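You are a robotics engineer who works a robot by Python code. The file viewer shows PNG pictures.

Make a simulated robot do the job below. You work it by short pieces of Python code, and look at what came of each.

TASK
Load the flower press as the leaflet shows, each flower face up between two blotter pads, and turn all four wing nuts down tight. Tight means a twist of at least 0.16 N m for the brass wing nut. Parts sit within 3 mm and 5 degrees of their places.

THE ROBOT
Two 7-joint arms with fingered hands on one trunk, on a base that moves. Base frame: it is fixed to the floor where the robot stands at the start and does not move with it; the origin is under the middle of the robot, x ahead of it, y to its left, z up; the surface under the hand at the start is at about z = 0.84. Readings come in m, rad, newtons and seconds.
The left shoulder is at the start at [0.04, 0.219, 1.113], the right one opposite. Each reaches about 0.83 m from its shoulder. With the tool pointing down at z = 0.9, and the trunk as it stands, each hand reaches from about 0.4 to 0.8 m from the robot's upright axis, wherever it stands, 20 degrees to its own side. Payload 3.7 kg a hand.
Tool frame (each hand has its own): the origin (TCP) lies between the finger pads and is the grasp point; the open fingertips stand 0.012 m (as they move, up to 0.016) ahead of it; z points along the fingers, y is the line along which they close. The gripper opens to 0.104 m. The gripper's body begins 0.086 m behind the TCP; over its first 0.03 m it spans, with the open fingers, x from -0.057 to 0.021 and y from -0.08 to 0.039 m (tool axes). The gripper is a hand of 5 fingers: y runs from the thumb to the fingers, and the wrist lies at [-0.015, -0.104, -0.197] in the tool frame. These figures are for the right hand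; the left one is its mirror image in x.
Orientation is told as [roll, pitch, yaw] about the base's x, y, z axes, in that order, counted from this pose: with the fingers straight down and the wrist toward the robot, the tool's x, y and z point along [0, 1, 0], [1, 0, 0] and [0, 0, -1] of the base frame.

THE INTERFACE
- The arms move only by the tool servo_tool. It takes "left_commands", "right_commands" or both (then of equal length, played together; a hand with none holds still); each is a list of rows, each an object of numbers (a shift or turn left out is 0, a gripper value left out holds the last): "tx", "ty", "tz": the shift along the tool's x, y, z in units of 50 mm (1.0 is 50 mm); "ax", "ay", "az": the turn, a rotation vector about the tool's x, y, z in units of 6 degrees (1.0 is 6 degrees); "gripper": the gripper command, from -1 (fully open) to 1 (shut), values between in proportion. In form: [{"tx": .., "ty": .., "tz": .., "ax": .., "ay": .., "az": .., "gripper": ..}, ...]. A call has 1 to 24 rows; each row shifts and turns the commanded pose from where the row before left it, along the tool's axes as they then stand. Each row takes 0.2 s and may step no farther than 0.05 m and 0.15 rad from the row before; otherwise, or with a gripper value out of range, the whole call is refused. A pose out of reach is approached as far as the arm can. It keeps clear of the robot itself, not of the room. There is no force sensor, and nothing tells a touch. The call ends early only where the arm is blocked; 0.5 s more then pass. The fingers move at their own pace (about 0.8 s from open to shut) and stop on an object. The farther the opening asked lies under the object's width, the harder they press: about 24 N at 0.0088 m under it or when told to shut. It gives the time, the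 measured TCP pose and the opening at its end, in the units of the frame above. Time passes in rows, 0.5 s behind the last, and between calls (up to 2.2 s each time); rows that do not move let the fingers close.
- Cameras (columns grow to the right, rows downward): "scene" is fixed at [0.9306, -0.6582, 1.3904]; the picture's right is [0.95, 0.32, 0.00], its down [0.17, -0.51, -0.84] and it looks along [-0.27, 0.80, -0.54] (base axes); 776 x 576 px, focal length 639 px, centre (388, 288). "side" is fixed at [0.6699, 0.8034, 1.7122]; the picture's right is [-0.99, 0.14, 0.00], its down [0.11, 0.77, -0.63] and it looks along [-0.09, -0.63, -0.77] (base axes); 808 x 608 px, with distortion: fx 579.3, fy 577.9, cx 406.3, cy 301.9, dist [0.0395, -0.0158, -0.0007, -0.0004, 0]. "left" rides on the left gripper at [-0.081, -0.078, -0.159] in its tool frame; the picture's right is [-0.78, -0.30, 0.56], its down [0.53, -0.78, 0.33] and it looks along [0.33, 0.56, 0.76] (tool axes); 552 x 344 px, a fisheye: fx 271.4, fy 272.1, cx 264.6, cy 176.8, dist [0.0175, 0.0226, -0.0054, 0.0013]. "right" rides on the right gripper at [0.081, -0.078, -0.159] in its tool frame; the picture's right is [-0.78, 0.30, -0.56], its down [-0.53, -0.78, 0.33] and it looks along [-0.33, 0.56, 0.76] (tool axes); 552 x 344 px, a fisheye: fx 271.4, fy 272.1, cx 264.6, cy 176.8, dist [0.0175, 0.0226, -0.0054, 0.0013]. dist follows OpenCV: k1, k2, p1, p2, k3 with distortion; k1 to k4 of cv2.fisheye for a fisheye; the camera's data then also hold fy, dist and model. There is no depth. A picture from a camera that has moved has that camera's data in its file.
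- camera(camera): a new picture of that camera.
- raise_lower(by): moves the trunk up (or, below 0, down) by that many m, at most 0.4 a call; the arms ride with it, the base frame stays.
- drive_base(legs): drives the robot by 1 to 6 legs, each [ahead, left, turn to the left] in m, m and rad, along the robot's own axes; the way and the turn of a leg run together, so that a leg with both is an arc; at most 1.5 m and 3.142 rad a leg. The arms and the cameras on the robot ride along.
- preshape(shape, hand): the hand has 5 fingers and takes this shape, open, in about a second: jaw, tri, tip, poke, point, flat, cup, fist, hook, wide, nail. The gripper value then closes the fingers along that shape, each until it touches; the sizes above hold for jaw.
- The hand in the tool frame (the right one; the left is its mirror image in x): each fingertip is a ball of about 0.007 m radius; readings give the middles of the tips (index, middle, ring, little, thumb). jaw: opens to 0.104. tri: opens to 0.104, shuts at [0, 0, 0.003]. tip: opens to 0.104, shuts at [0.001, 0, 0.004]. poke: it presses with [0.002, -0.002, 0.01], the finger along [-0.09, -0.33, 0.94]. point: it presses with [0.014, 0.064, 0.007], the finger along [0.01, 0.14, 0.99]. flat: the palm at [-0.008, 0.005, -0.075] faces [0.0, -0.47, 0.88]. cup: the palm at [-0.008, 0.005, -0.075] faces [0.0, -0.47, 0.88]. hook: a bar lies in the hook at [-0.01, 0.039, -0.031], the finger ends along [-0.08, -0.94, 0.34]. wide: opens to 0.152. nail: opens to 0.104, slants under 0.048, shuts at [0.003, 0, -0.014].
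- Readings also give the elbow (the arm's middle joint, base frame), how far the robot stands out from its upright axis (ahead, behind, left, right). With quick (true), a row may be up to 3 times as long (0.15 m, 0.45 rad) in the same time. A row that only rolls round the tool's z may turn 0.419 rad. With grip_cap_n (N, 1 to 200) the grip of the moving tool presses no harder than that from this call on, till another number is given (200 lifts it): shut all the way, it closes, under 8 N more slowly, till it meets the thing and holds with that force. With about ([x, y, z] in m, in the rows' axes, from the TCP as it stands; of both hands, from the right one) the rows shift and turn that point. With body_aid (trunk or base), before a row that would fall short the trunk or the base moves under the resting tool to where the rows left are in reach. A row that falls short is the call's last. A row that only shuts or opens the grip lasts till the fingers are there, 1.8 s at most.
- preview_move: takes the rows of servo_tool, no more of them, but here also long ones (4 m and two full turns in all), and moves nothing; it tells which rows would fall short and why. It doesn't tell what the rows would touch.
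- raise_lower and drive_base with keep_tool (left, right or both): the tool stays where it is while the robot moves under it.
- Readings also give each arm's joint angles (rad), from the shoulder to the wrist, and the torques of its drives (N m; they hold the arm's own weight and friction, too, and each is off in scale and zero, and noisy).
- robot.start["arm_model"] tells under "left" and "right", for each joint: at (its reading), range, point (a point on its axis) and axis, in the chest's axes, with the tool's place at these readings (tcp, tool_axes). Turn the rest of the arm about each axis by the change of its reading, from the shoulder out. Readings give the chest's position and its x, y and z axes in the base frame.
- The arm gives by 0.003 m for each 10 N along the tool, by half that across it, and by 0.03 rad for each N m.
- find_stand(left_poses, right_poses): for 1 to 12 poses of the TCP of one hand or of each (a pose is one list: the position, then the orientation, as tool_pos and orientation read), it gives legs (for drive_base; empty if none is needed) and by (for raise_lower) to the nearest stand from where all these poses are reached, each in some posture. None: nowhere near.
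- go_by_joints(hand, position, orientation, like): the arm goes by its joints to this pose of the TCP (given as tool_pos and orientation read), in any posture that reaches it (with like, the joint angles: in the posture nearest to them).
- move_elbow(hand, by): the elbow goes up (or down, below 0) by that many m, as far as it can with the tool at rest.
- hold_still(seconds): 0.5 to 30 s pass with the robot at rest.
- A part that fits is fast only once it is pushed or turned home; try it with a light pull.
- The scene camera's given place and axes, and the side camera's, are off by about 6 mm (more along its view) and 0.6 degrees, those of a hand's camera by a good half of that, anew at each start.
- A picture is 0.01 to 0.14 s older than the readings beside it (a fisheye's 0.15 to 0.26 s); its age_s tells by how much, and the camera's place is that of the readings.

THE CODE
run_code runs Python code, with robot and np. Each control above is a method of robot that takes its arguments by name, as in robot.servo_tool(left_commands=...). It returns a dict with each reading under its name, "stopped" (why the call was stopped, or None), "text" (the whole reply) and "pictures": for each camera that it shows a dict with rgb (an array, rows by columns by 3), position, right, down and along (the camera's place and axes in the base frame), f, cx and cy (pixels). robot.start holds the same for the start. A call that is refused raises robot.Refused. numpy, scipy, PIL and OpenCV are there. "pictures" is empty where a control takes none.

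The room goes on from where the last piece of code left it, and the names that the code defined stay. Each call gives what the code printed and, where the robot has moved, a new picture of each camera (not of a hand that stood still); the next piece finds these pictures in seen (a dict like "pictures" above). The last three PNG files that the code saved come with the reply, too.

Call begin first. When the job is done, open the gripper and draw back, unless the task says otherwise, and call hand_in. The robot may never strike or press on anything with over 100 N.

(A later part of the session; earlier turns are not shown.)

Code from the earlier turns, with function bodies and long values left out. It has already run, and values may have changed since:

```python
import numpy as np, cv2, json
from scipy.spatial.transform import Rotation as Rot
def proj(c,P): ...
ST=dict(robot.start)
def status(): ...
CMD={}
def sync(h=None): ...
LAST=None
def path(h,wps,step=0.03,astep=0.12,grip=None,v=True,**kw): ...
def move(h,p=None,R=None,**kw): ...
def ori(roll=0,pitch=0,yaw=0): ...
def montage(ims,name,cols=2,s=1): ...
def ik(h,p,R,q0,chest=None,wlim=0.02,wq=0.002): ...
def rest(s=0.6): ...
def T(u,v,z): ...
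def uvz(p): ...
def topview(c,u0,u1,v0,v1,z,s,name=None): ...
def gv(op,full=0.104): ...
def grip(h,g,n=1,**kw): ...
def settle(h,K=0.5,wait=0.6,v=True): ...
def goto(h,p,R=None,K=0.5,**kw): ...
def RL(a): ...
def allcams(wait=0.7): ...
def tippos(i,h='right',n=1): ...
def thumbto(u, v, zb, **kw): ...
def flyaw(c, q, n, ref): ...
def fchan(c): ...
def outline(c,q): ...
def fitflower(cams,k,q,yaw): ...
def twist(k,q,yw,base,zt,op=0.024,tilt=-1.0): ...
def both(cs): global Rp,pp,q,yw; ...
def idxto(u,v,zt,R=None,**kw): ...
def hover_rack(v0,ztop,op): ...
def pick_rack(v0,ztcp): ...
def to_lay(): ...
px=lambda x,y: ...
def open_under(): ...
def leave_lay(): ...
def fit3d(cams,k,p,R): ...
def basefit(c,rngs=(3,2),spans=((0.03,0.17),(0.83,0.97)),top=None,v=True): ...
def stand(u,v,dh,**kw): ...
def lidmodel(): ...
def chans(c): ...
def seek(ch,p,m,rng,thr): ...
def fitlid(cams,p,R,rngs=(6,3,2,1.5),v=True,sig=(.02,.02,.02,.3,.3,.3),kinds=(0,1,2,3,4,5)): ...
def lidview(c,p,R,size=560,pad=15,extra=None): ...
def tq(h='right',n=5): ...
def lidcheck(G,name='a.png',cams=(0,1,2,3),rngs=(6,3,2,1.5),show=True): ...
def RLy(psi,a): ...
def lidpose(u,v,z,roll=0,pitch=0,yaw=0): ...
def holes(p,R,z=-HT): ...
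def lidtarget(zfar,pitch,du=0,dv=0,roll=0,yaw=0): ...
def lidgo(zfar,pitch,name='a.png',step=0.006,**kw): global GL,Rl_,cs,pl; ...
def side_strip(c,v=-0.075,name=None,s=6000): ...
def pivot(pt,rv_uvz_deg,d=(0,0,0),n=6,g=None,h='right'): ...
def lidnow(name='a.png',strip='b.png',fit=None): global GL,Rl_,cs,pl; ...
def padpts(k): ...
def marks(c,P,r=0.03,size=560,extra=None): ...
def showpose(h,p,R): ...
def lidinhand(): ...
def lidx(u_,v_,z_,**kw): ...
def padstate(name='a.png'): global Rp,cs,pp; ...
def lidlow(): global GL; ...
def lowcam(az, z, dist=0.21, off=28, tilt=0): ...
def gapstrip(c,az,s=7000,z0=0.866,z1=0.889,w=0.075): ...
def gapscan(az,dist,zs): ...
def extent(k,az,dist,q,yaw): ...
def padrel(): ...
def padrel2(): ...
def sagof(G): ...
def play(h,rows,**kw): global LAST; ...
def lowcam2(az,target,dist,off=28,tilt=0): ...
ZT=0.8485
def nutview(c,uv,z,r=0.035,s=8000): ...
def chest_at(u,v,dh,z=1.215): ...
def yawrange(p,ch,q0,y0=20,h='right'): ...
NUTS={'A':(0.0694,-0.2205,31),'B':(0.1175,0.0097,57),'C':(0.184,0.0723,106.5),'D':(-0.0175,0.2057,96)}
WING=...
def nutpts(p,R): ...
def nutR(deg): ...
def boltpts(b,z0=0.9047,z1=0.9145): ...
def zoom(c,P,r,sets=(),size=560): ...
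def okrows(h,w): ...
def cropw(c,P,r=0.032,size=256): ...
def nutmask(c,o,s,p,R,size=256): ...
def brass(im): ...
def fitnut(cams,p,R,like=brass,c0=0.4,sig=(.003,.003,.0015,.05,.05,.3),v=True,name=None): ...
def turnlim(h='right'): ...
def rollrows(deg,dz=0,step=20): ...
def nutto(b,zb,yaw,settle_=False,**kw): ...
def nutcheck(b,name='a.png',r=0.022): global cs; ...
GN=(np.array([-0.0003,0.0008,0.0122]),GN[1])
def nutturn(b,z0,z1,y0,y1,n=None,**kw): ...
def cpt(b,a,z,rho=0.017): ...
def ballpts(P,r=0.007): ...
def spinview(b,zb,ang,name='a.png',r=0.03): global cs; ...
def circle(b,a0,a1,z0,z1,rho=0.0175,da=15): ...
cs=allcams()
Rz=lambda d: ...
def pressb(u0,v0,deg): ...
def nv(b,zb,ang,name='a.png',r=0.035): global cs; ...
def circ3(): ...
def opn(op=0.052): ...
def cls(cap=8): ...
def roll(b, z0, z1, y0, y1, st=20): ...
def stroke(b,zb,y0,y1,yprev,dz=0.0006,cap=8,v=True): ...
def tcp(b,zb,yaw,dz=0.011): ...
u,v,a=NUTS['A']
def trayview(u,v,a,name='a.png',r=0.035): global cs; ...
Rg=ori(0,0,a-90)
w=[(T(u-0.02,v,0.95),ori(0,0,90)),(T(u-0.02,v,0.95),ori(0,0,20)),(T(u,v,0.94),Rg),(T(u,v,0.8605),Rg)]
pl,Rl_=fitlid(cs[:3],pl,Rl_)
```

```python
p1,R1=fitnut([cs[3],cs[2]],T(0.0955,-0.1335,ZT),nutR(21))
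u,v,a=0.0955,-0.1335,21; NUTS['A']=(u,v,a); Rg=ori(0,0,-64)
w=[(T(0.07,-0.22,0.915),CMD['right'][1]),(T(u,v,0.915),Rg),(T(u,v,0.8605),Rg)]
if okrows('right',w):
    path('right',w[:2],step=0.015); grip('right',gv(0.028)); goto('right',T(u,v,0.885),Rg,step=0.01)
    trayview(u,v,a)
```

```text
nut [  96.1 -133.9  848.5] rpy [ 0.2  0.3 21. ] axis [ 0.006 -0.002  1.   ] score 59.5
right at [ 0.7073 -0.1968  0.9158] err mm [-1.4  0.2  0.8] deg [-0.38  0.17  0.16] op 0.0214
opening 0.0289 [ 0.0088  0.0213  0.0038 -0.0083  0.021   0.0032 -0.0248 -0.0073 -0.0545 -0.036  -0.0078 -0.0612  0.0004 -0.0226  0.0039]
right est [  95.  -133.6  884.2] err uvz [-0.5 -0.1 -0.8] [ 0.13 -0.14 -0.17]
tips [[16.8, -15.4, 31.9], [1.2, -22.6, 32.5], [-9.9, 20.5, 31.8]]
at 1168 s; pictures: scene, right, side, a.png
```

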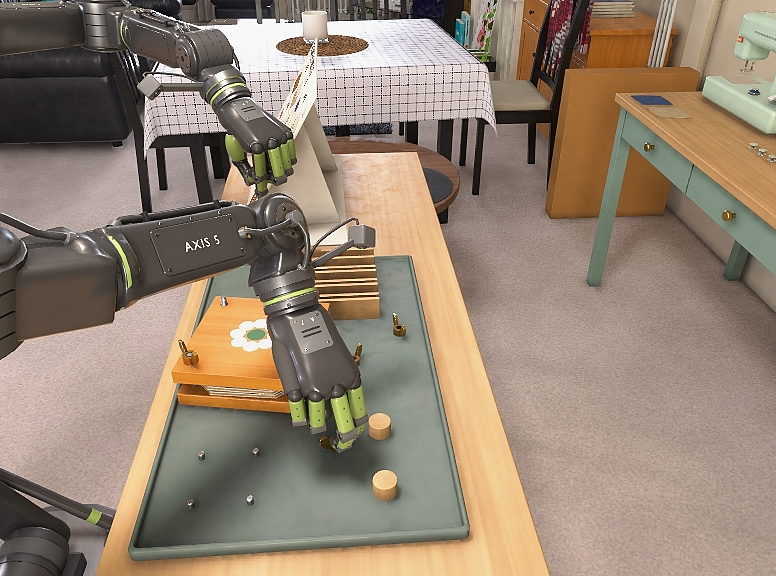

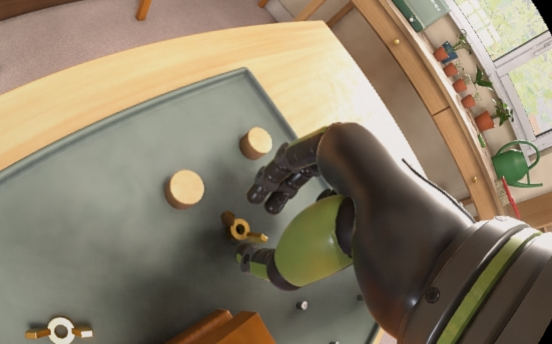

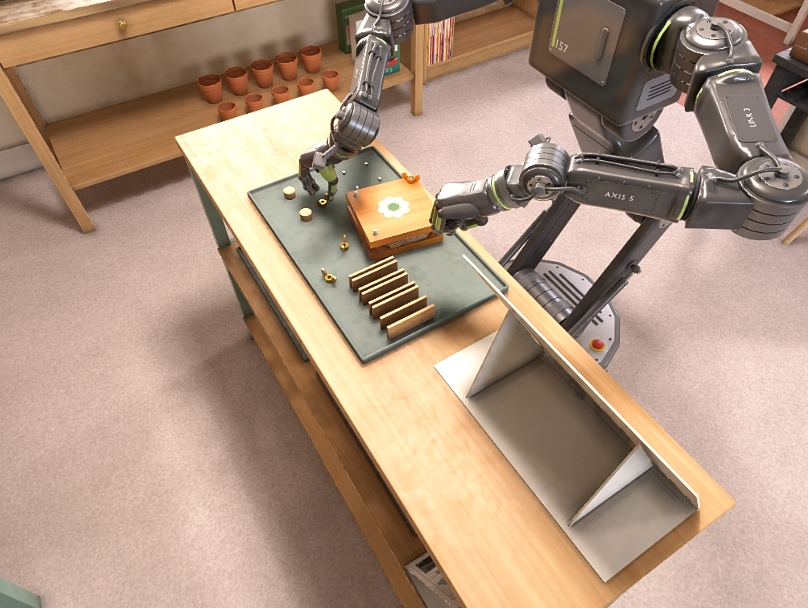

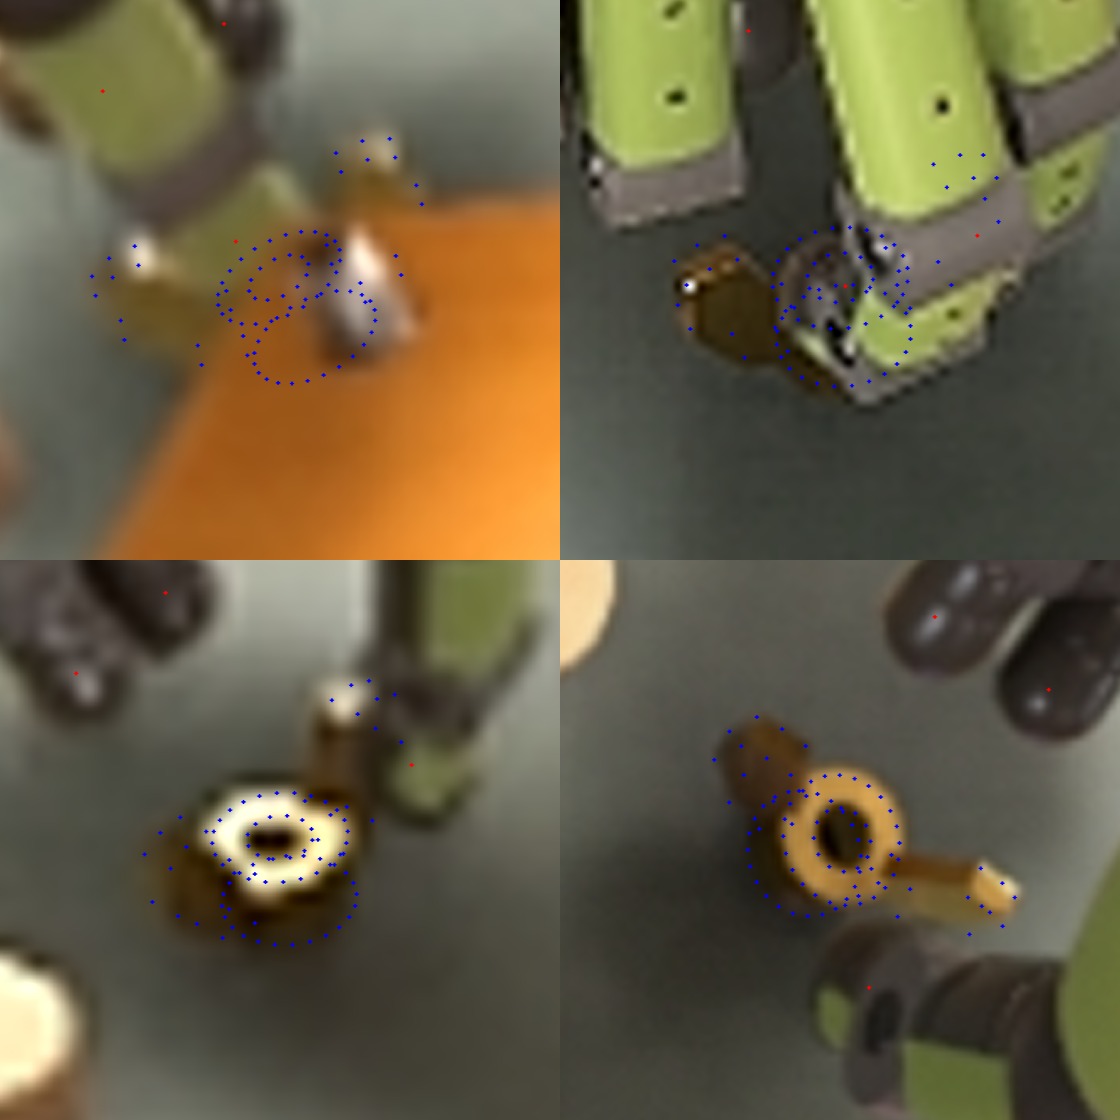

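```python
u,v=0.096,-0.1338
goto('right',T(u,v,0.868),Rg,step=0.008); move('right',T(u,v,0.8605),Rg,step=0.004); settle('right',0)
grip('right',1,grip_cap_n=8); rest(0.6); print(circ3())
move('right',T(u,v,0.89),Rg,step=0.008)
def inhand(name='a.png'):
    global cs
    cs=allcams(); pt,Rt=cs[3]['te']; Pn,Rn=pt+Rt@GN[0],Rt@GN[1]; print(ST['right_opening'],circ3())
    montage([zoom(c,Pn+[0,0,0.01],0.028,[nutpts(Pn,Rn)]) for c in cs],name)
GN=(np.array([0,0.0005,0.012]),Rg.T@nutR(21))
inhand()
```

```text
right est [  96.2 -134.6  867.4] err uvz [ 0.2 -0.8 -0.6] [ 0.18 -0.13 -0.28]
right at [ 0.7089 -0.1981  0.8604] err mm [-0.4 -1.  -0.1] deg [-0.31 -0.19 -0.3 ] op 0.0286
right est [  95.6 -134.3  860.2] err uvz [-0.4 -0.5 -0.3] [-0.34 -0.03 -0.27]
opening 0.0096 [ 0.0087  0.0126  0.004  -0.0095  0.0122  0.004  -0.0248 -0.0073 -0.0545 -0.0371 -0.0079 -0.0617  0.0001 -0.0131  0.0035]
(array([1.6, 1.4]), np.float64(13.2), [[8.7, 12.6, 4.0], [-8.0, 10.5, 2.2], [0.3, -11.7, 2.8]])
right at [ 0.7084 -0.1969  0.8904] err mm [-0.9  0.2  0.4] deg [-0.31 -0.19 -0.3 ] op 0.0079
0.0079 (array([0.8, 1.6]), np.float64(13.3), [[8.9, 12.1, 4.3], [-8.7, 10.8, 3.2], [0.3, -11.7, 2.8]])
at 1176 s; pictures: scene, right, side, a.png
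```

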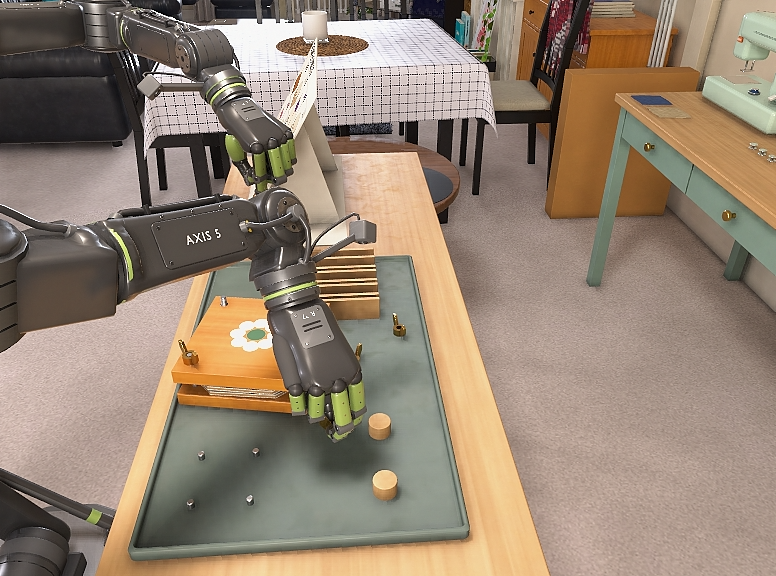

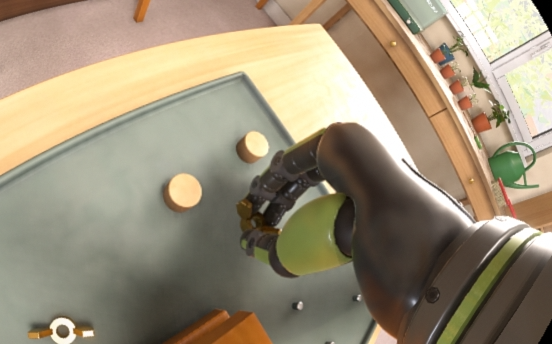

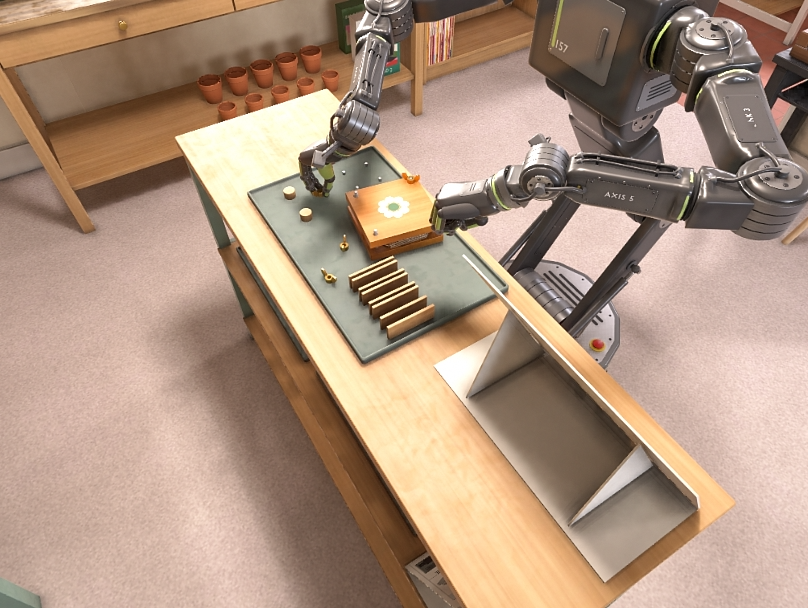

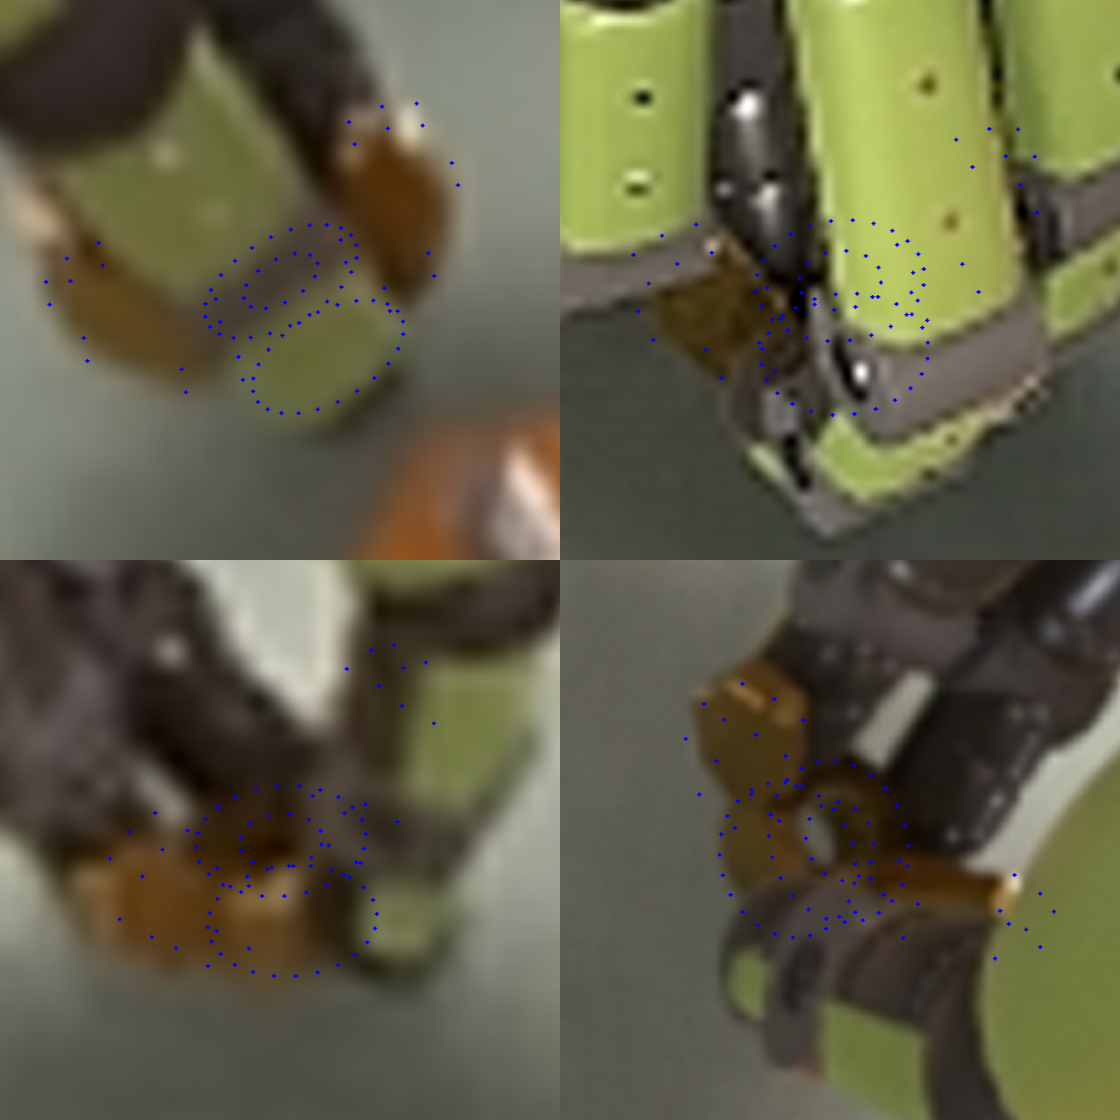

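```python
w=[(T(u,v,0.935),Rg),(T(0.06,-0.14,0.935),ori(0,0,10))]
if okrows('right',w):
    path('right',w,step=0.015); settle('right'); inhand('a.png'); csA=cs
    move('right',T(0.04,-0.14,0.935),ori(0,0,80),step=0.015); settle('right'); inhand('b.png'); csB=cs
```

```text
right at [ 0.6781 -0.2191  0.9353] err mm [-0.7 -2.   0.3] deg [ 0.13  0.22 -0.04] op 0.0066
right est [  58.2 -141.   934.7] err uvz [-1.8 -1.  -0.3] [ 0.04  0.08 -0.16]
0.0066 (array([0.8, 2.4]), np.float64(12.7), [[8.9, 12.1, 4.3], [-8.7, 10.8, 3.2], [-0.8, -10.2, 3.4]])
right at [ 0.6608 -0.2252  0.9354] err mm [ 0.4 -0.1  0.4] deg [0.02 0.18 0.32] op 0.0066
right est [  40.5 -140.5  935.4] err uvz [ 0.5 -0.5  0.4] [0.06 0.1  0.21]
0.0069 (array([0.8, 2.4]), np.float64(12.7), [[8.9, 12.1, 4.3], [-8.7, 10.8, 3.2], [-0.8, -10.2, 3.4]])
at 1185 s; pictures: scene, right, side, a.png, b.png
```

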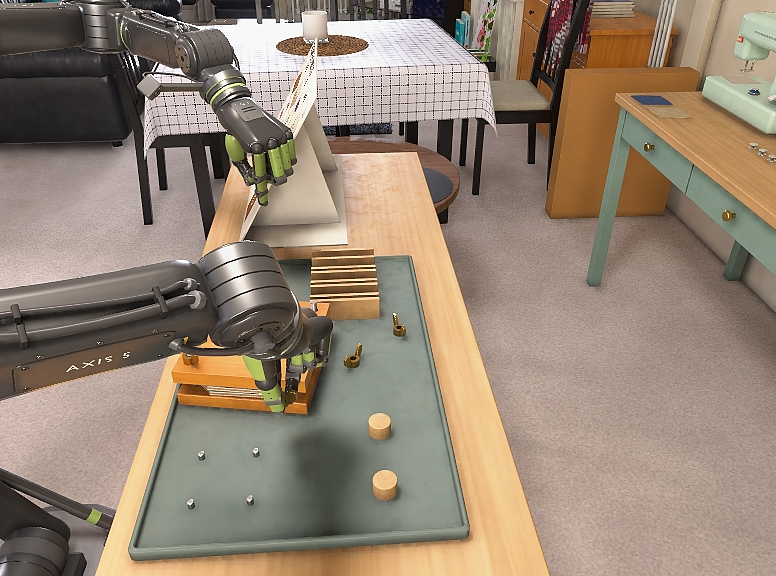

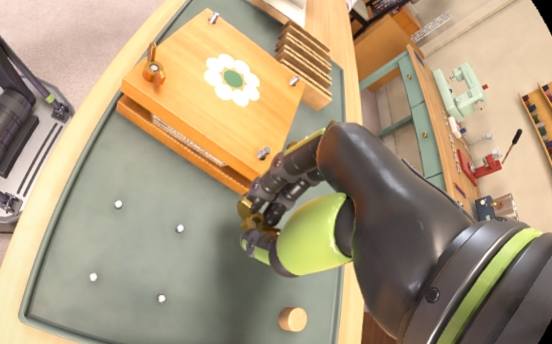

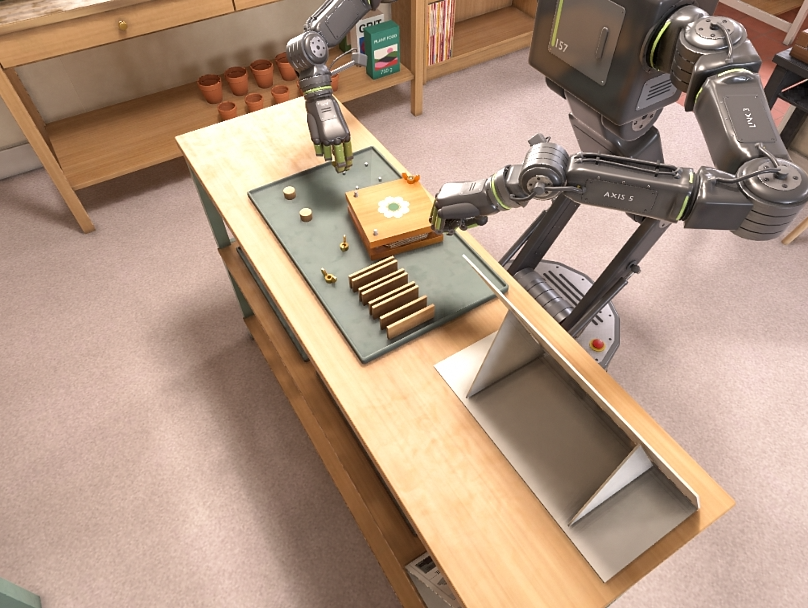

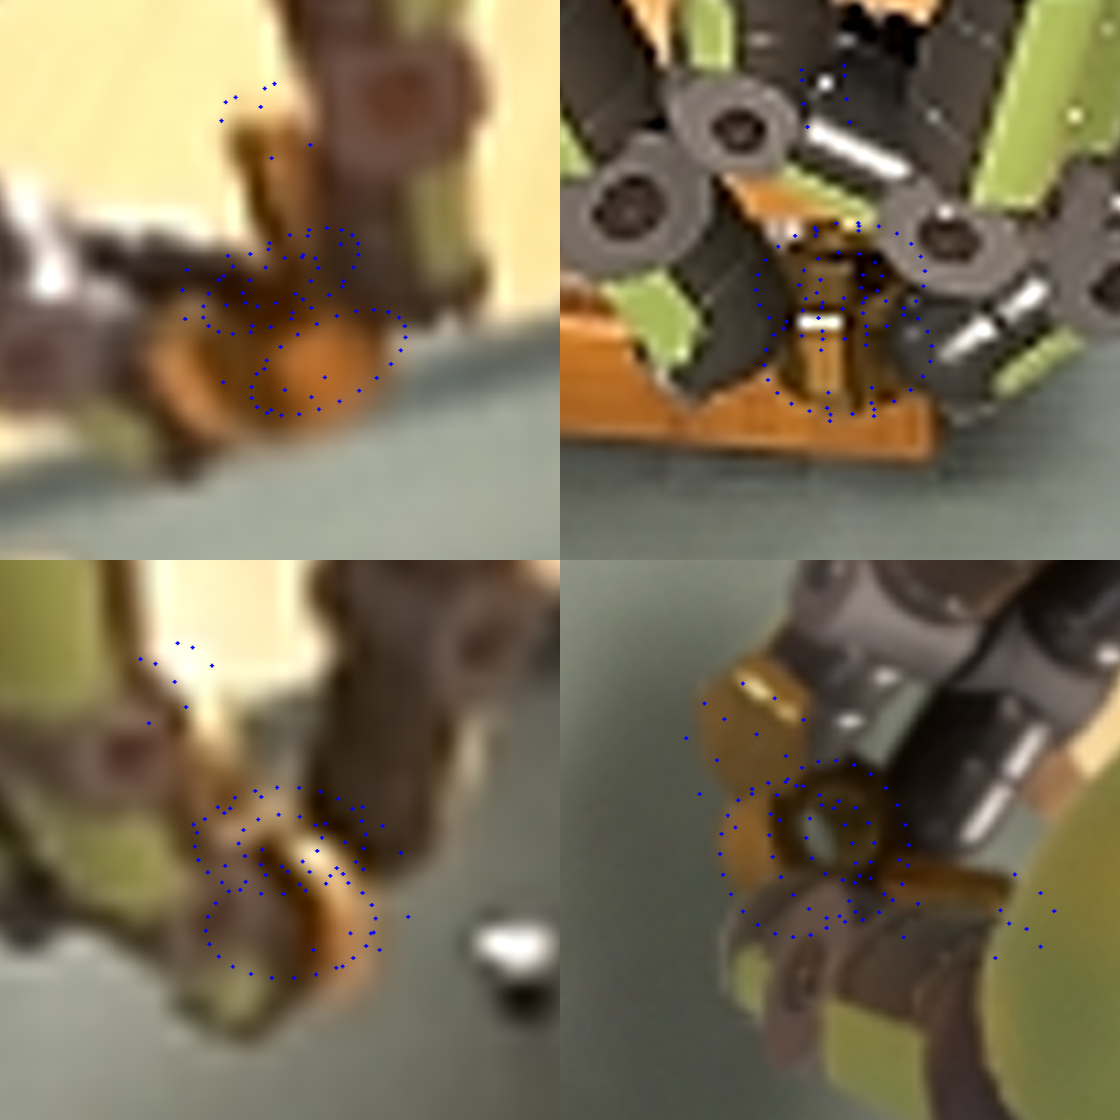

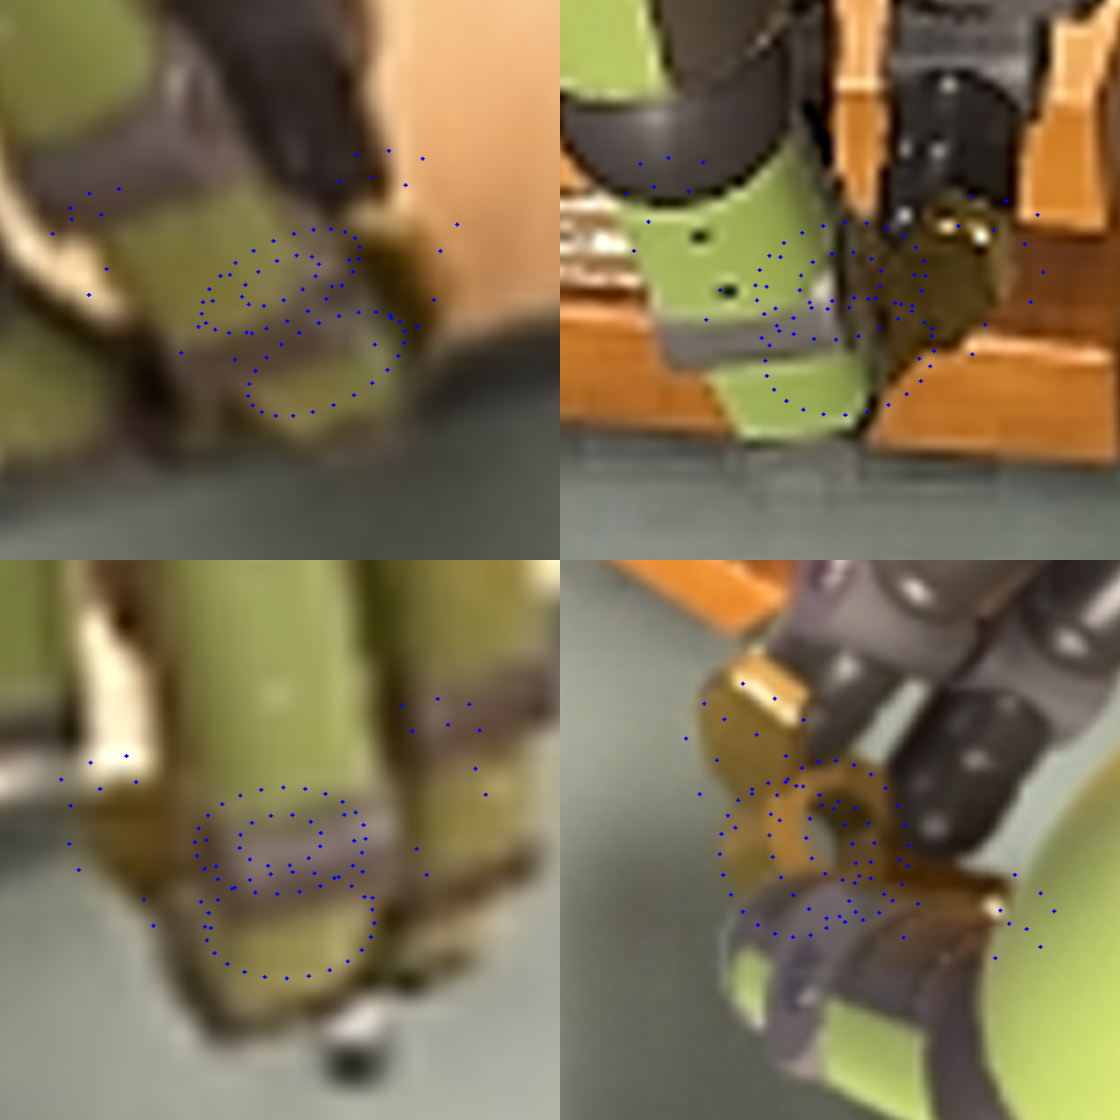

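```python
def gnR(rz,rx=0,ry=0): return Rot.from_rotvec(np.radians([rx,ry,0])).as_matrix()@Rz(rz)@np.diag([1.,-1,-1])
print(np.degrees(np.arctan2(GN[1][1,0],GN[1][0,0])))
def gam(im,g=0.65): return np.uint8(255*(im/255.)**g)
def wire(c,P,r,p,R,size=560):
    m=proj(c,P)[0]; hw=r/np.linalg.norm(np.array(P)-c['position'])*c['f']; s=size/(2*hw); o=m-hw
    im=gam(zoom(c,P,r,[],size))
    if p is None: return im
    a=np.radians(np.arange(0,360,10)); cc=np.c_[np.cos(a),np.sin(a),0*a]
    L=[cc*0.0082+[0,0,0.010],cc*0.0082,cc*0.004+[0,0,0.010],cc*0.004]+[np.c_[sx*WING[:,0],np.full(7,sy*0.0021),WING[:,1]] for sx in(-1,1) for sy in(-1,1)]
    for Q in L: cv2.polylines(im,[np.int32((proj(c,p+Q@R.T)-o)*s*8)],True,(0,0,255),1,cv2.LINE_AA,3)
    return im
def wires(G,sets,name='a.png',r=0.025):
    ims=[]
    for cs_,i in sets:
        pt,Rt=cs_[3]['te']; P=pt+Rt@np.array([0,0,0.002]); ims+=[wire(cs_[i],P,r,None,None,450),wire(cs_[i],P,r,pt+Rt@G[0],Rt@G[1],450)]
    montage(ims,name,cols=4)
G=(np.array([0.0003,0.001,0.012]),gnR(14))
wires(G,[(csB,3),(csA,1),(csB,1),(csA,0),(csA,2),(csB,2)])
```

```text
5.000000000000006
at 1185 s; pictures: a.png
```

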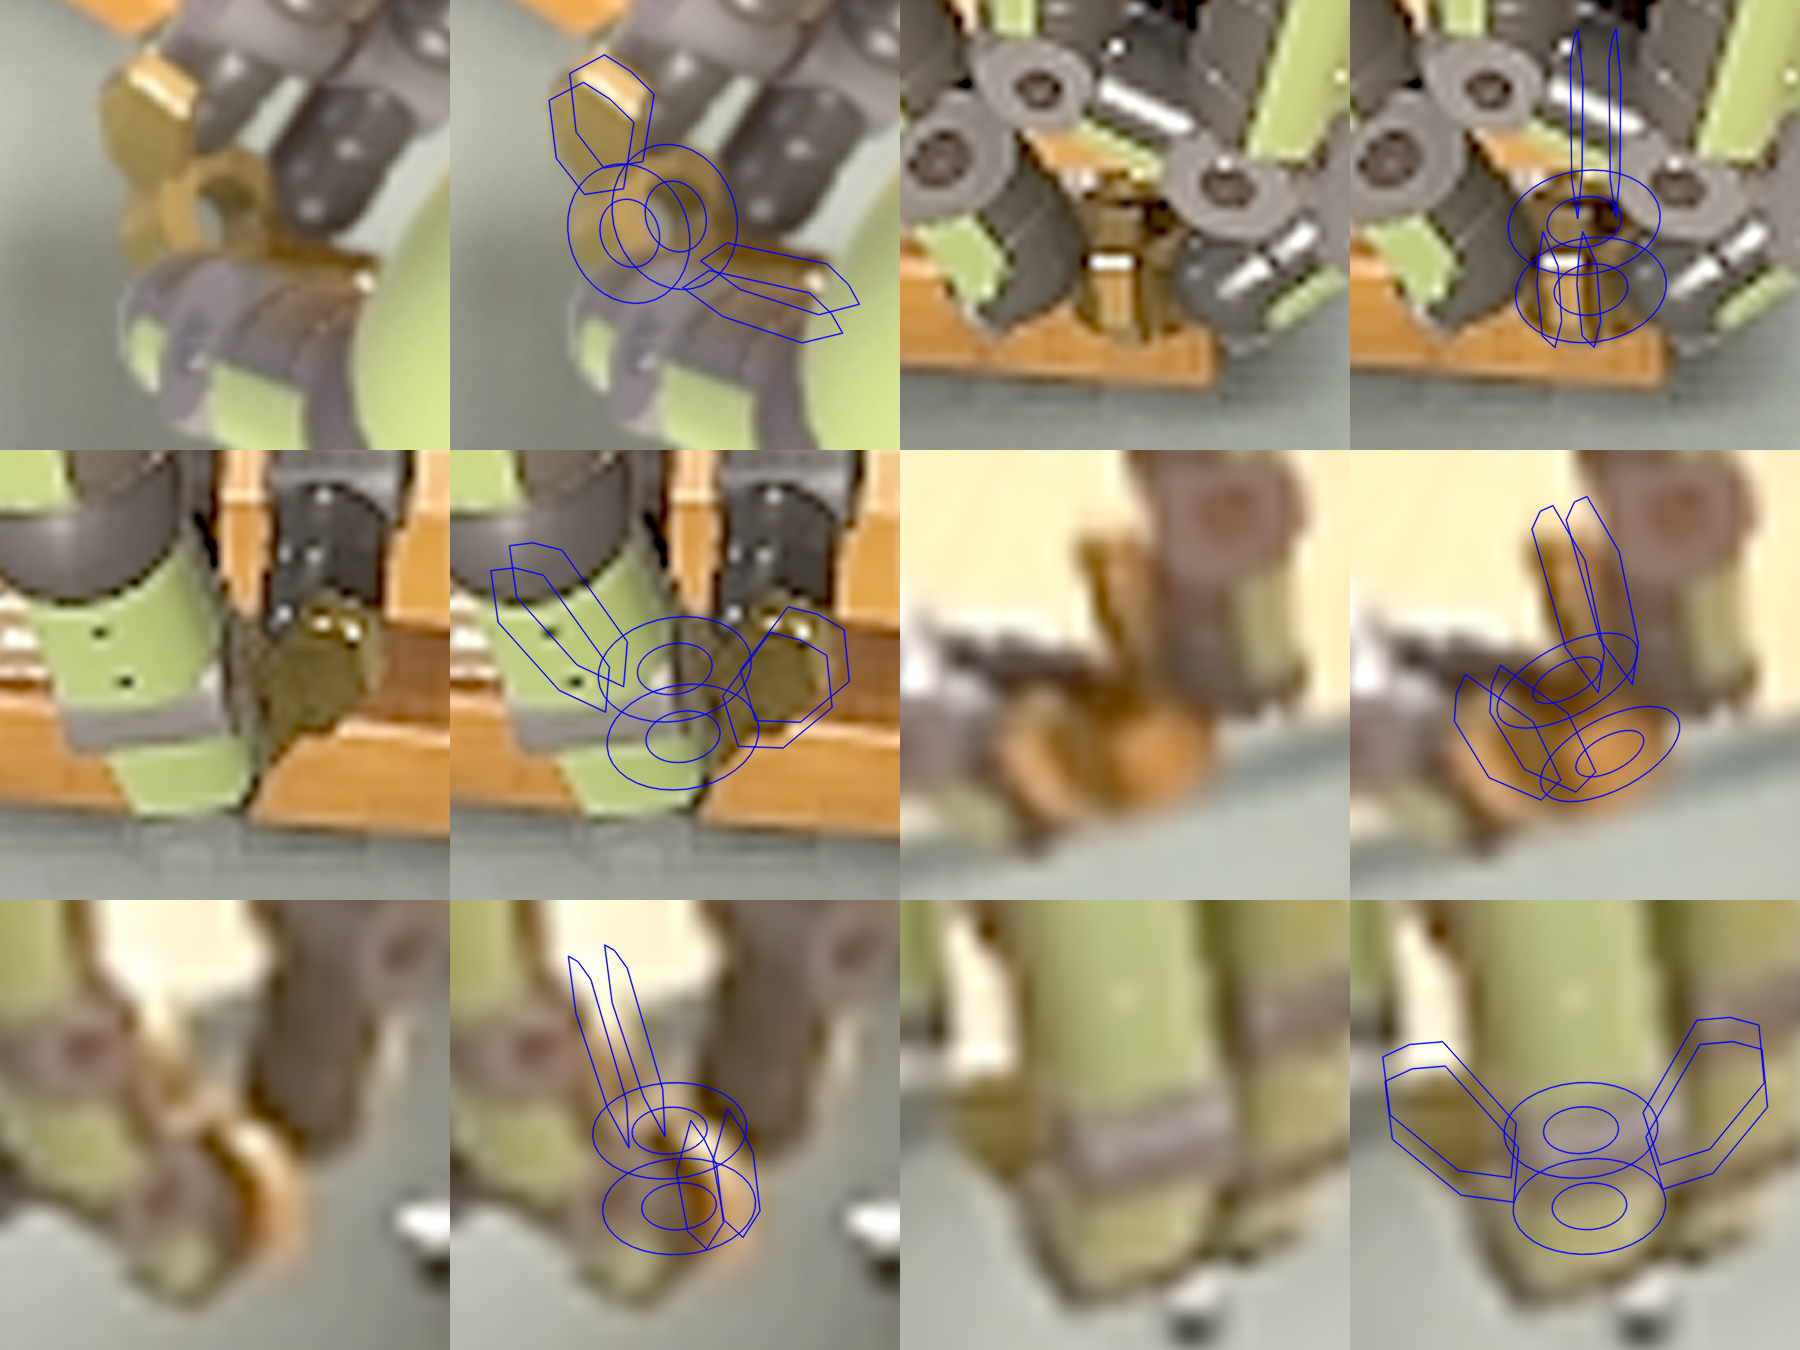

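```python
GN=(np.array([0.0003,0.0008,0.012]),gnR(14,0,-2))
BP=pressb(-0.0034,0.0103,-10.3); b=BP['FR']
ch=chest_at(-0.50,0.055,0,1.2156) if False else None
```

```text
at 1185 s; pictures: none, as the robot has not moved
```

```python
def sweep(p,ch,ys,h='right'):
    q=np.array(ST[h+'_joint angles']); out={}
    q0,e,a=ik(h,p,ori(0,0,20),q,ch)
    for sg in(1,-1):
        q=q0.copy()
        for y in range(20,20+sg*240,sg*10):
            q,e,a=ik(h,p,ori(0,0,y),q,ch)
            if e>0.002 or a>0.02: break
            out[y]=(q[3],q[5])
    return ' '.join('%d:%.1f/%.1f'%(y,*out[y]) for y in sorted(out) if y%30==0 or y in(min(out),max(out)))
for st in[(-0.50,0.055,0,1.215),(-0.46,0.08,0,1.215),(-0.46,0.12,10,1.215),(-0.46,0.2,0,1.215)]:
    print(st)
    for k in BP: print(' ',k,sweep(T(*BP[k],0.918),chest_at(*st),None))
```

```text
(-0.5, 0.055, 0, 1.215)
  FR -140:0.2/-2.0 -120:0.7/-1.9 -90:1.1/-1.8 -60:1.4/-1.7 -30:1.7/-1.5 0:1.8/-1.3 30:1.7/-1.0 60:1.5/-1.0 90:1.2/-1.3 120:0.8/-1.6 150:0.2/-1.9
  FL -80:0.5/-1.8 -60:0.9/-1.7 -30:1.3/-1.5 0:1.5/-1.3 30:1.5/-1.1 60:1.3/-1.0 90:0.9/-1.2 110:0.5/-1.5
  NR -110:1.5/-1.3 -90:1.6/-1.5 -60:1.9/-1.7 -30:2.1/-1.7 0:2.2/-1.5 30:2.2/-1.2 60:2.0/-1.0 90:1.8/-1.1 120:1.6/-1.4 150:1.4/-1.6 180:1.3/-1.7 210:1.3/-1.8 240:1.4/-1.8
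  NL -110:1.0/-1.7 -90:1.1/-1.8 -60:1.4/-1.7 -30:1.7/-1.7 0:1.9/-1.5 30:1.9/-1.3 60:1.8/-1.1 90:1.6/-1.1 120:1.3/-1.3 150:1.0/-1.6 180:0.8/-1.8 210:0.7/-2.0 230:0.8/-2.0
(-0.46, 0.08, 0, 1.215)
  FR -130:1.0/-1.7 -120:1.1/-1.8 -90:1.4/-1.7 -60:1.7/-1.7 -30:1.9/-1.6 0:1.9/-1.3 30:1.9/-1.1 60:1.7/-1.0 90:1.4/-1.2 120:1.1/-1.5 150:0.8/-1.8 180:0.7/-1.9 210:0.8/-1.9
  FL -120:0.2/-2.0 -90:0.9/-1.8 -60:1.3/-1.7 -30:1.5/-1.6 0:1.7/-1.4 30:1.7/-1.1 60:1.5/-1.0 90:1.2/-1.2 120:0.8/-1.5 150:0.2/-1.8
  NR -80:1.9/-2.0 -60:2.1/-1.7 -30:2.3/-1.7 0:2.4/-1.6 30:2.3/-1.2 60:2.2/-1.0 90:2.0/-1.1 120:1.8/-1.3 150:1.6/-1.5 180:1.5/-1.7 210:1.5/-1.8 240:1.7/-1.8 250:1.7/-1.7
  NL -100:1.3/-1.4 -90:1.4/-1.5 -60:1.7/-1.7 -30:1.9/-1.7 0:2.1/-1.6 30:2.1/-1.3 60:2.0/-1.1 90:1.8/-1.1 120:1.6/-1.3 150:1.3/-1.5 180:1.1/-1.7 210:1.1/-1.8 240:1.2/-1.9 250:1.3/-1.9
(-0.46, 0.12, 10, 1.215)
  FR -120:1.4/-1.5 -90:1.6/-1.7 -60:1.9/-1.7 -30:2.1/-1.6 0:2.1/-1.3 30:2.0/-1.0 60:1.8/-1.0 90:1.6/-1.2 120:1.3/-1.5 150:1.1/-1.7 180:1.1/-1.8 210:1.2/-1.9 220:1.2/-1.9
  FL -130:0.9/-1.7 -120:1.0/-1.7 -90:1.3/-1.7 -60:1.6/-1.7 -30:1.8/-1.6 0:1.9/-1.4 30:1.9/-1.1 60:1.7/-1.0 90:1.5/-1.2 120:1.2/-1.4 150:0.9/-1.7 180:0.7/-1.9 210:0.7/-1.9 220:0.8/-1.9
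  NR -70:2.2/-1.8 -60:2.3/-1.8 -30:2.4/-1.8 0:2.5/-1.5 30:2.5/-1.0 60:2.3/-0.8 90:2.1/-1.0 120:1.9/-1.3 150:1.8/-1.5 180:1.7/-1.7 210:1.8/-1.7 240:1.9/-1.7 250:2.0/-1.7
  NL -70:1.9/-1.9 -60:1.9/-1.7 -30:2.1/-1.7 0:2.3/-1.6 30:2.3/-1.3 60:2.2/-1.0 90:2.0/-1.0 120:1.8/-1.3 150:1.6/-1.5 180:1.5/-1.6 210:1.4/-1.7 240:1.5/-1.8 250:1.6/-1.8
(-0.46, 0.2, 0, 1.215)
  FR -150:1.0/-1.6 -120:1.3/-1.8 -90:1.5/-1.7 -60:1.8/-1.7 -30:1.9/-1.5 0:1.9/-1.1 30:1.8/-0.9 60:1.6/-1.1 90:1.3/-1.4 120:1.0/-1.6 150:0.8/-1.8 180:0.8/-1.9 200:0.9/-1.9
  FL -140:0.7/-1.8 -120:0.9/-1.8 -90:1.3/-1.7 -60:1.6/-1.7 -30:1.8/-1.5 0:1.8/-1.3 30:1.8/-1.0 60:1.6/-1.0 90:1.3/-1.3 120:0.9/-1.6 150:0.6/-1.8 180:0.4/-2.0 200:0.5/-2.0
  NR -90:2.0/-1.8 -60:2.2/-1.8 -30:2.4/-1.7 0:2.4/-1.3 30:2.3/-0.9 60:2.1/-0.9 90:1.9/-1.2 120:1.7/-1.4 150:1.6/-1.6 180:1.6/-1.7 210:1.7/-1.8 240:1.8/-1.7
  NL -100:1.7/-1.2 -90:1.8/-1.3 -60:2.0/-1.7 -30:2.2/-1.7 0:2.3/-1.5 30:2.2/-1.2 60:2.1/-1.0 90:1.9/-1.1 120:1.7/-1.4 150:1.5/-1.6 180:1.4/-1.7 210:1.4/-1.8 240:1.6/-1.8 250:1.6/-1.8
at 1185 s; pictures: none, as the robot has not moved
```

```python
b=BP['FR']
def nutcheck(b,name='a.png',r=0.022):
    global cs
    cs=allcams(); pt,Rt=cs[3]['te']; Pn,Rn=pt+Rt@GN[0],Rt@GN[1]
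    print('nut base by arm',(uvz(Pn)*1e3).round(1),'cmd',(uvz(CMD['right'][0]+CMD['right'][1]@GN[0])*1e3).round(1),'op',ST['right_opening'],'bolt',(np.array(b)*1e3).round(1))
    montage([gam(zoom(c,T(*b,0.917),r,[nutpts(Pn,Rn),boltpts(b)]),0.8) for c in cs],name)
R=ori(0,0,20)
# first a look at the bare bolt from beside it
move('right',T(0.04,-0.11,0.945),R,step=0.015); settle('right')
cs=allcams(); pl,Rl_=fitlid(cs,pl,Rl_)
montage([zoom(c,T(*BP[k],0.912),0.018,[boltpts(BP[k])],size=330) for k in ['FR','FL','NL'] for c in cs],'b.png',cols=4)
nutto(b,0.93,20,step=0.015); nutto(b,0.9185,20,True,step=0.006); nutcheck(b)
```

```text
right at [ 0.6477 -0.198   0.945 ] err mm [-0.8 -0.4  0. ] deg [-0.33 -0.07 -0.13] op 0.007
right est [  39.1 -110.3  944.5] err uvz [-0.9 -0.3 -0.5] [-0.11  0.03  0.12]
lid centre [ -2.4   9.6 895.3] rpy [ -0.17   0.27 -10.54] n [0.005 0.002 1.   ] med 0.78 [132, 64, 128, 122]
right est [ 46.1 -62.5 930.5] err uvz [ 0.2 -0.1 -0. ] [-0.2   0.09  0.14]
nut base by arm [ 46.7 -61.9 918.4] cmd [ 46.6 -61.8 918.5] op 0.007 bolt [ 46.5 -61.8]
at 1192 s; pictures: scene, right, side, b.png, a.png
```

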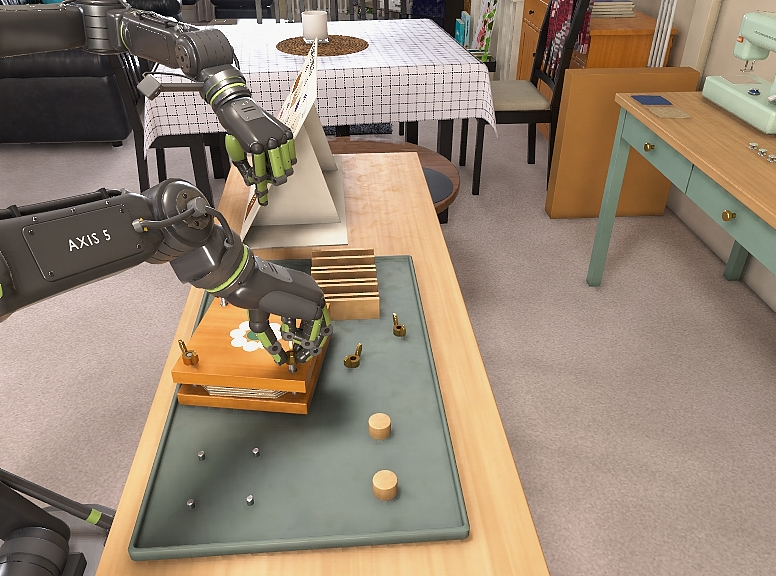

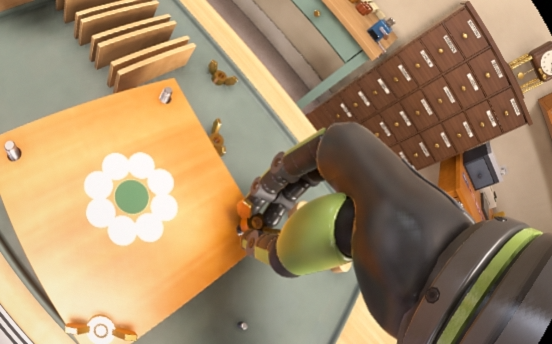

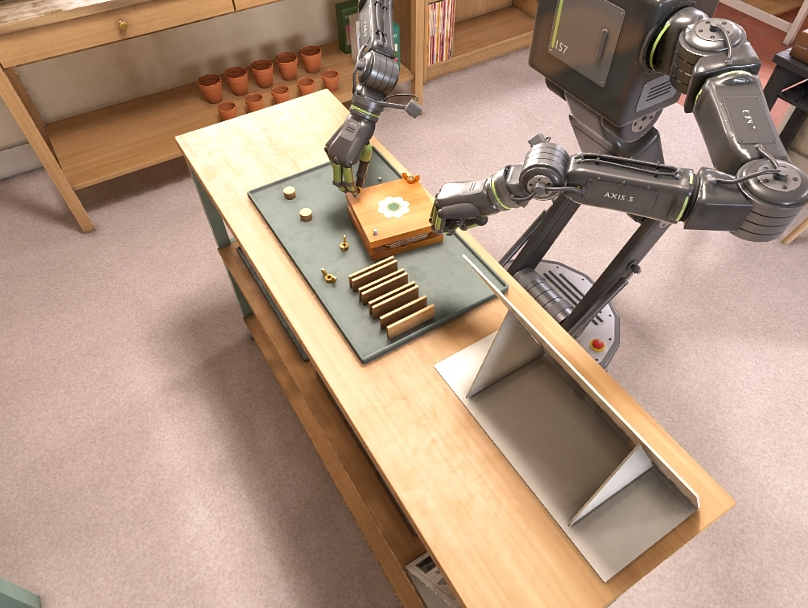

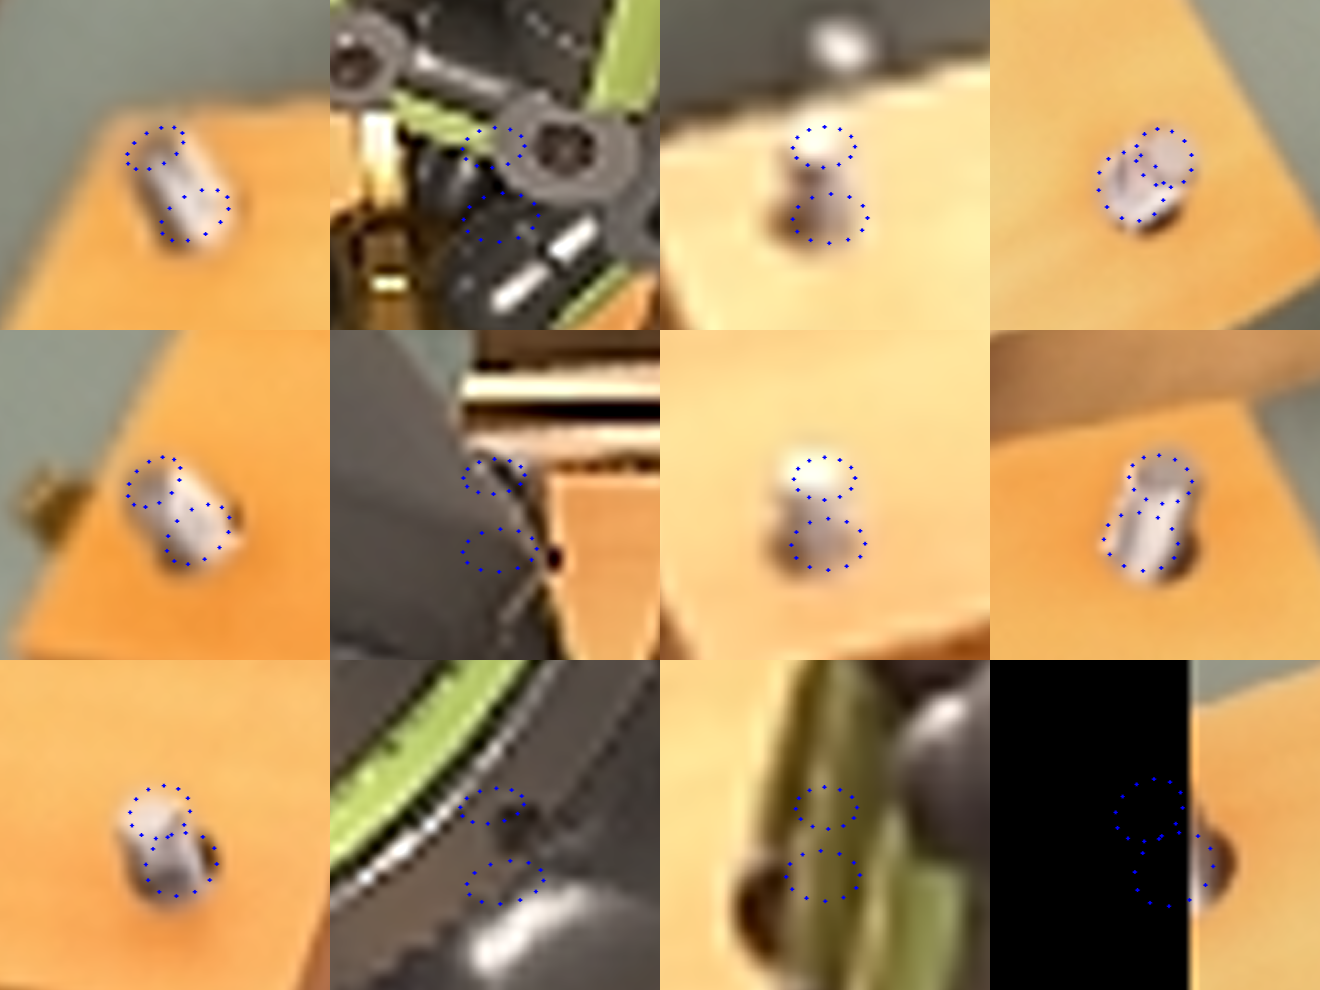

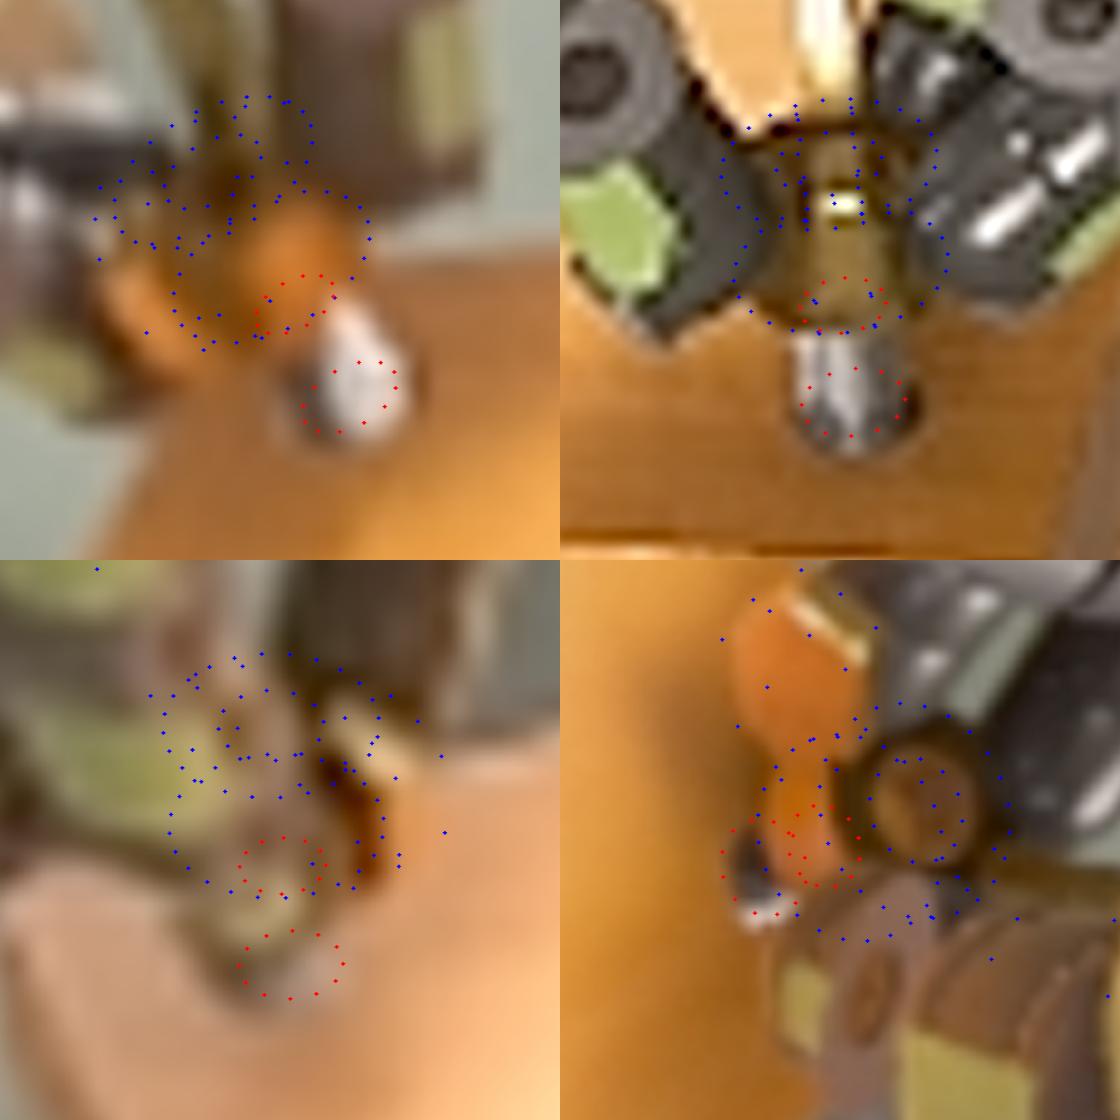

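```python
nutto(b,0.916,20); nutto(b,0.9122,20,step=0.002); nutcheck(b,'a.png'); print(circ3(),ST['right_joint torques'])
```

```text
nut base by arm [ 45.8 -61.4 911. ] cmd [ 46.5 -61.8 912.2] op 0.007 bolt [ 46.5 -61.8]
(array([-0. ,  1.4]), np.float64(12.8), [[8.8, 10.7, 4.1], [-8.7, 10.8, 3.2], [-0.6, -11.4, 2.9]]) [15.81, -0.41, 6.25, 1.21, -0.23, 0.6, 0.0]
at 1194 s; pictures: scene, right, side, a.png
```

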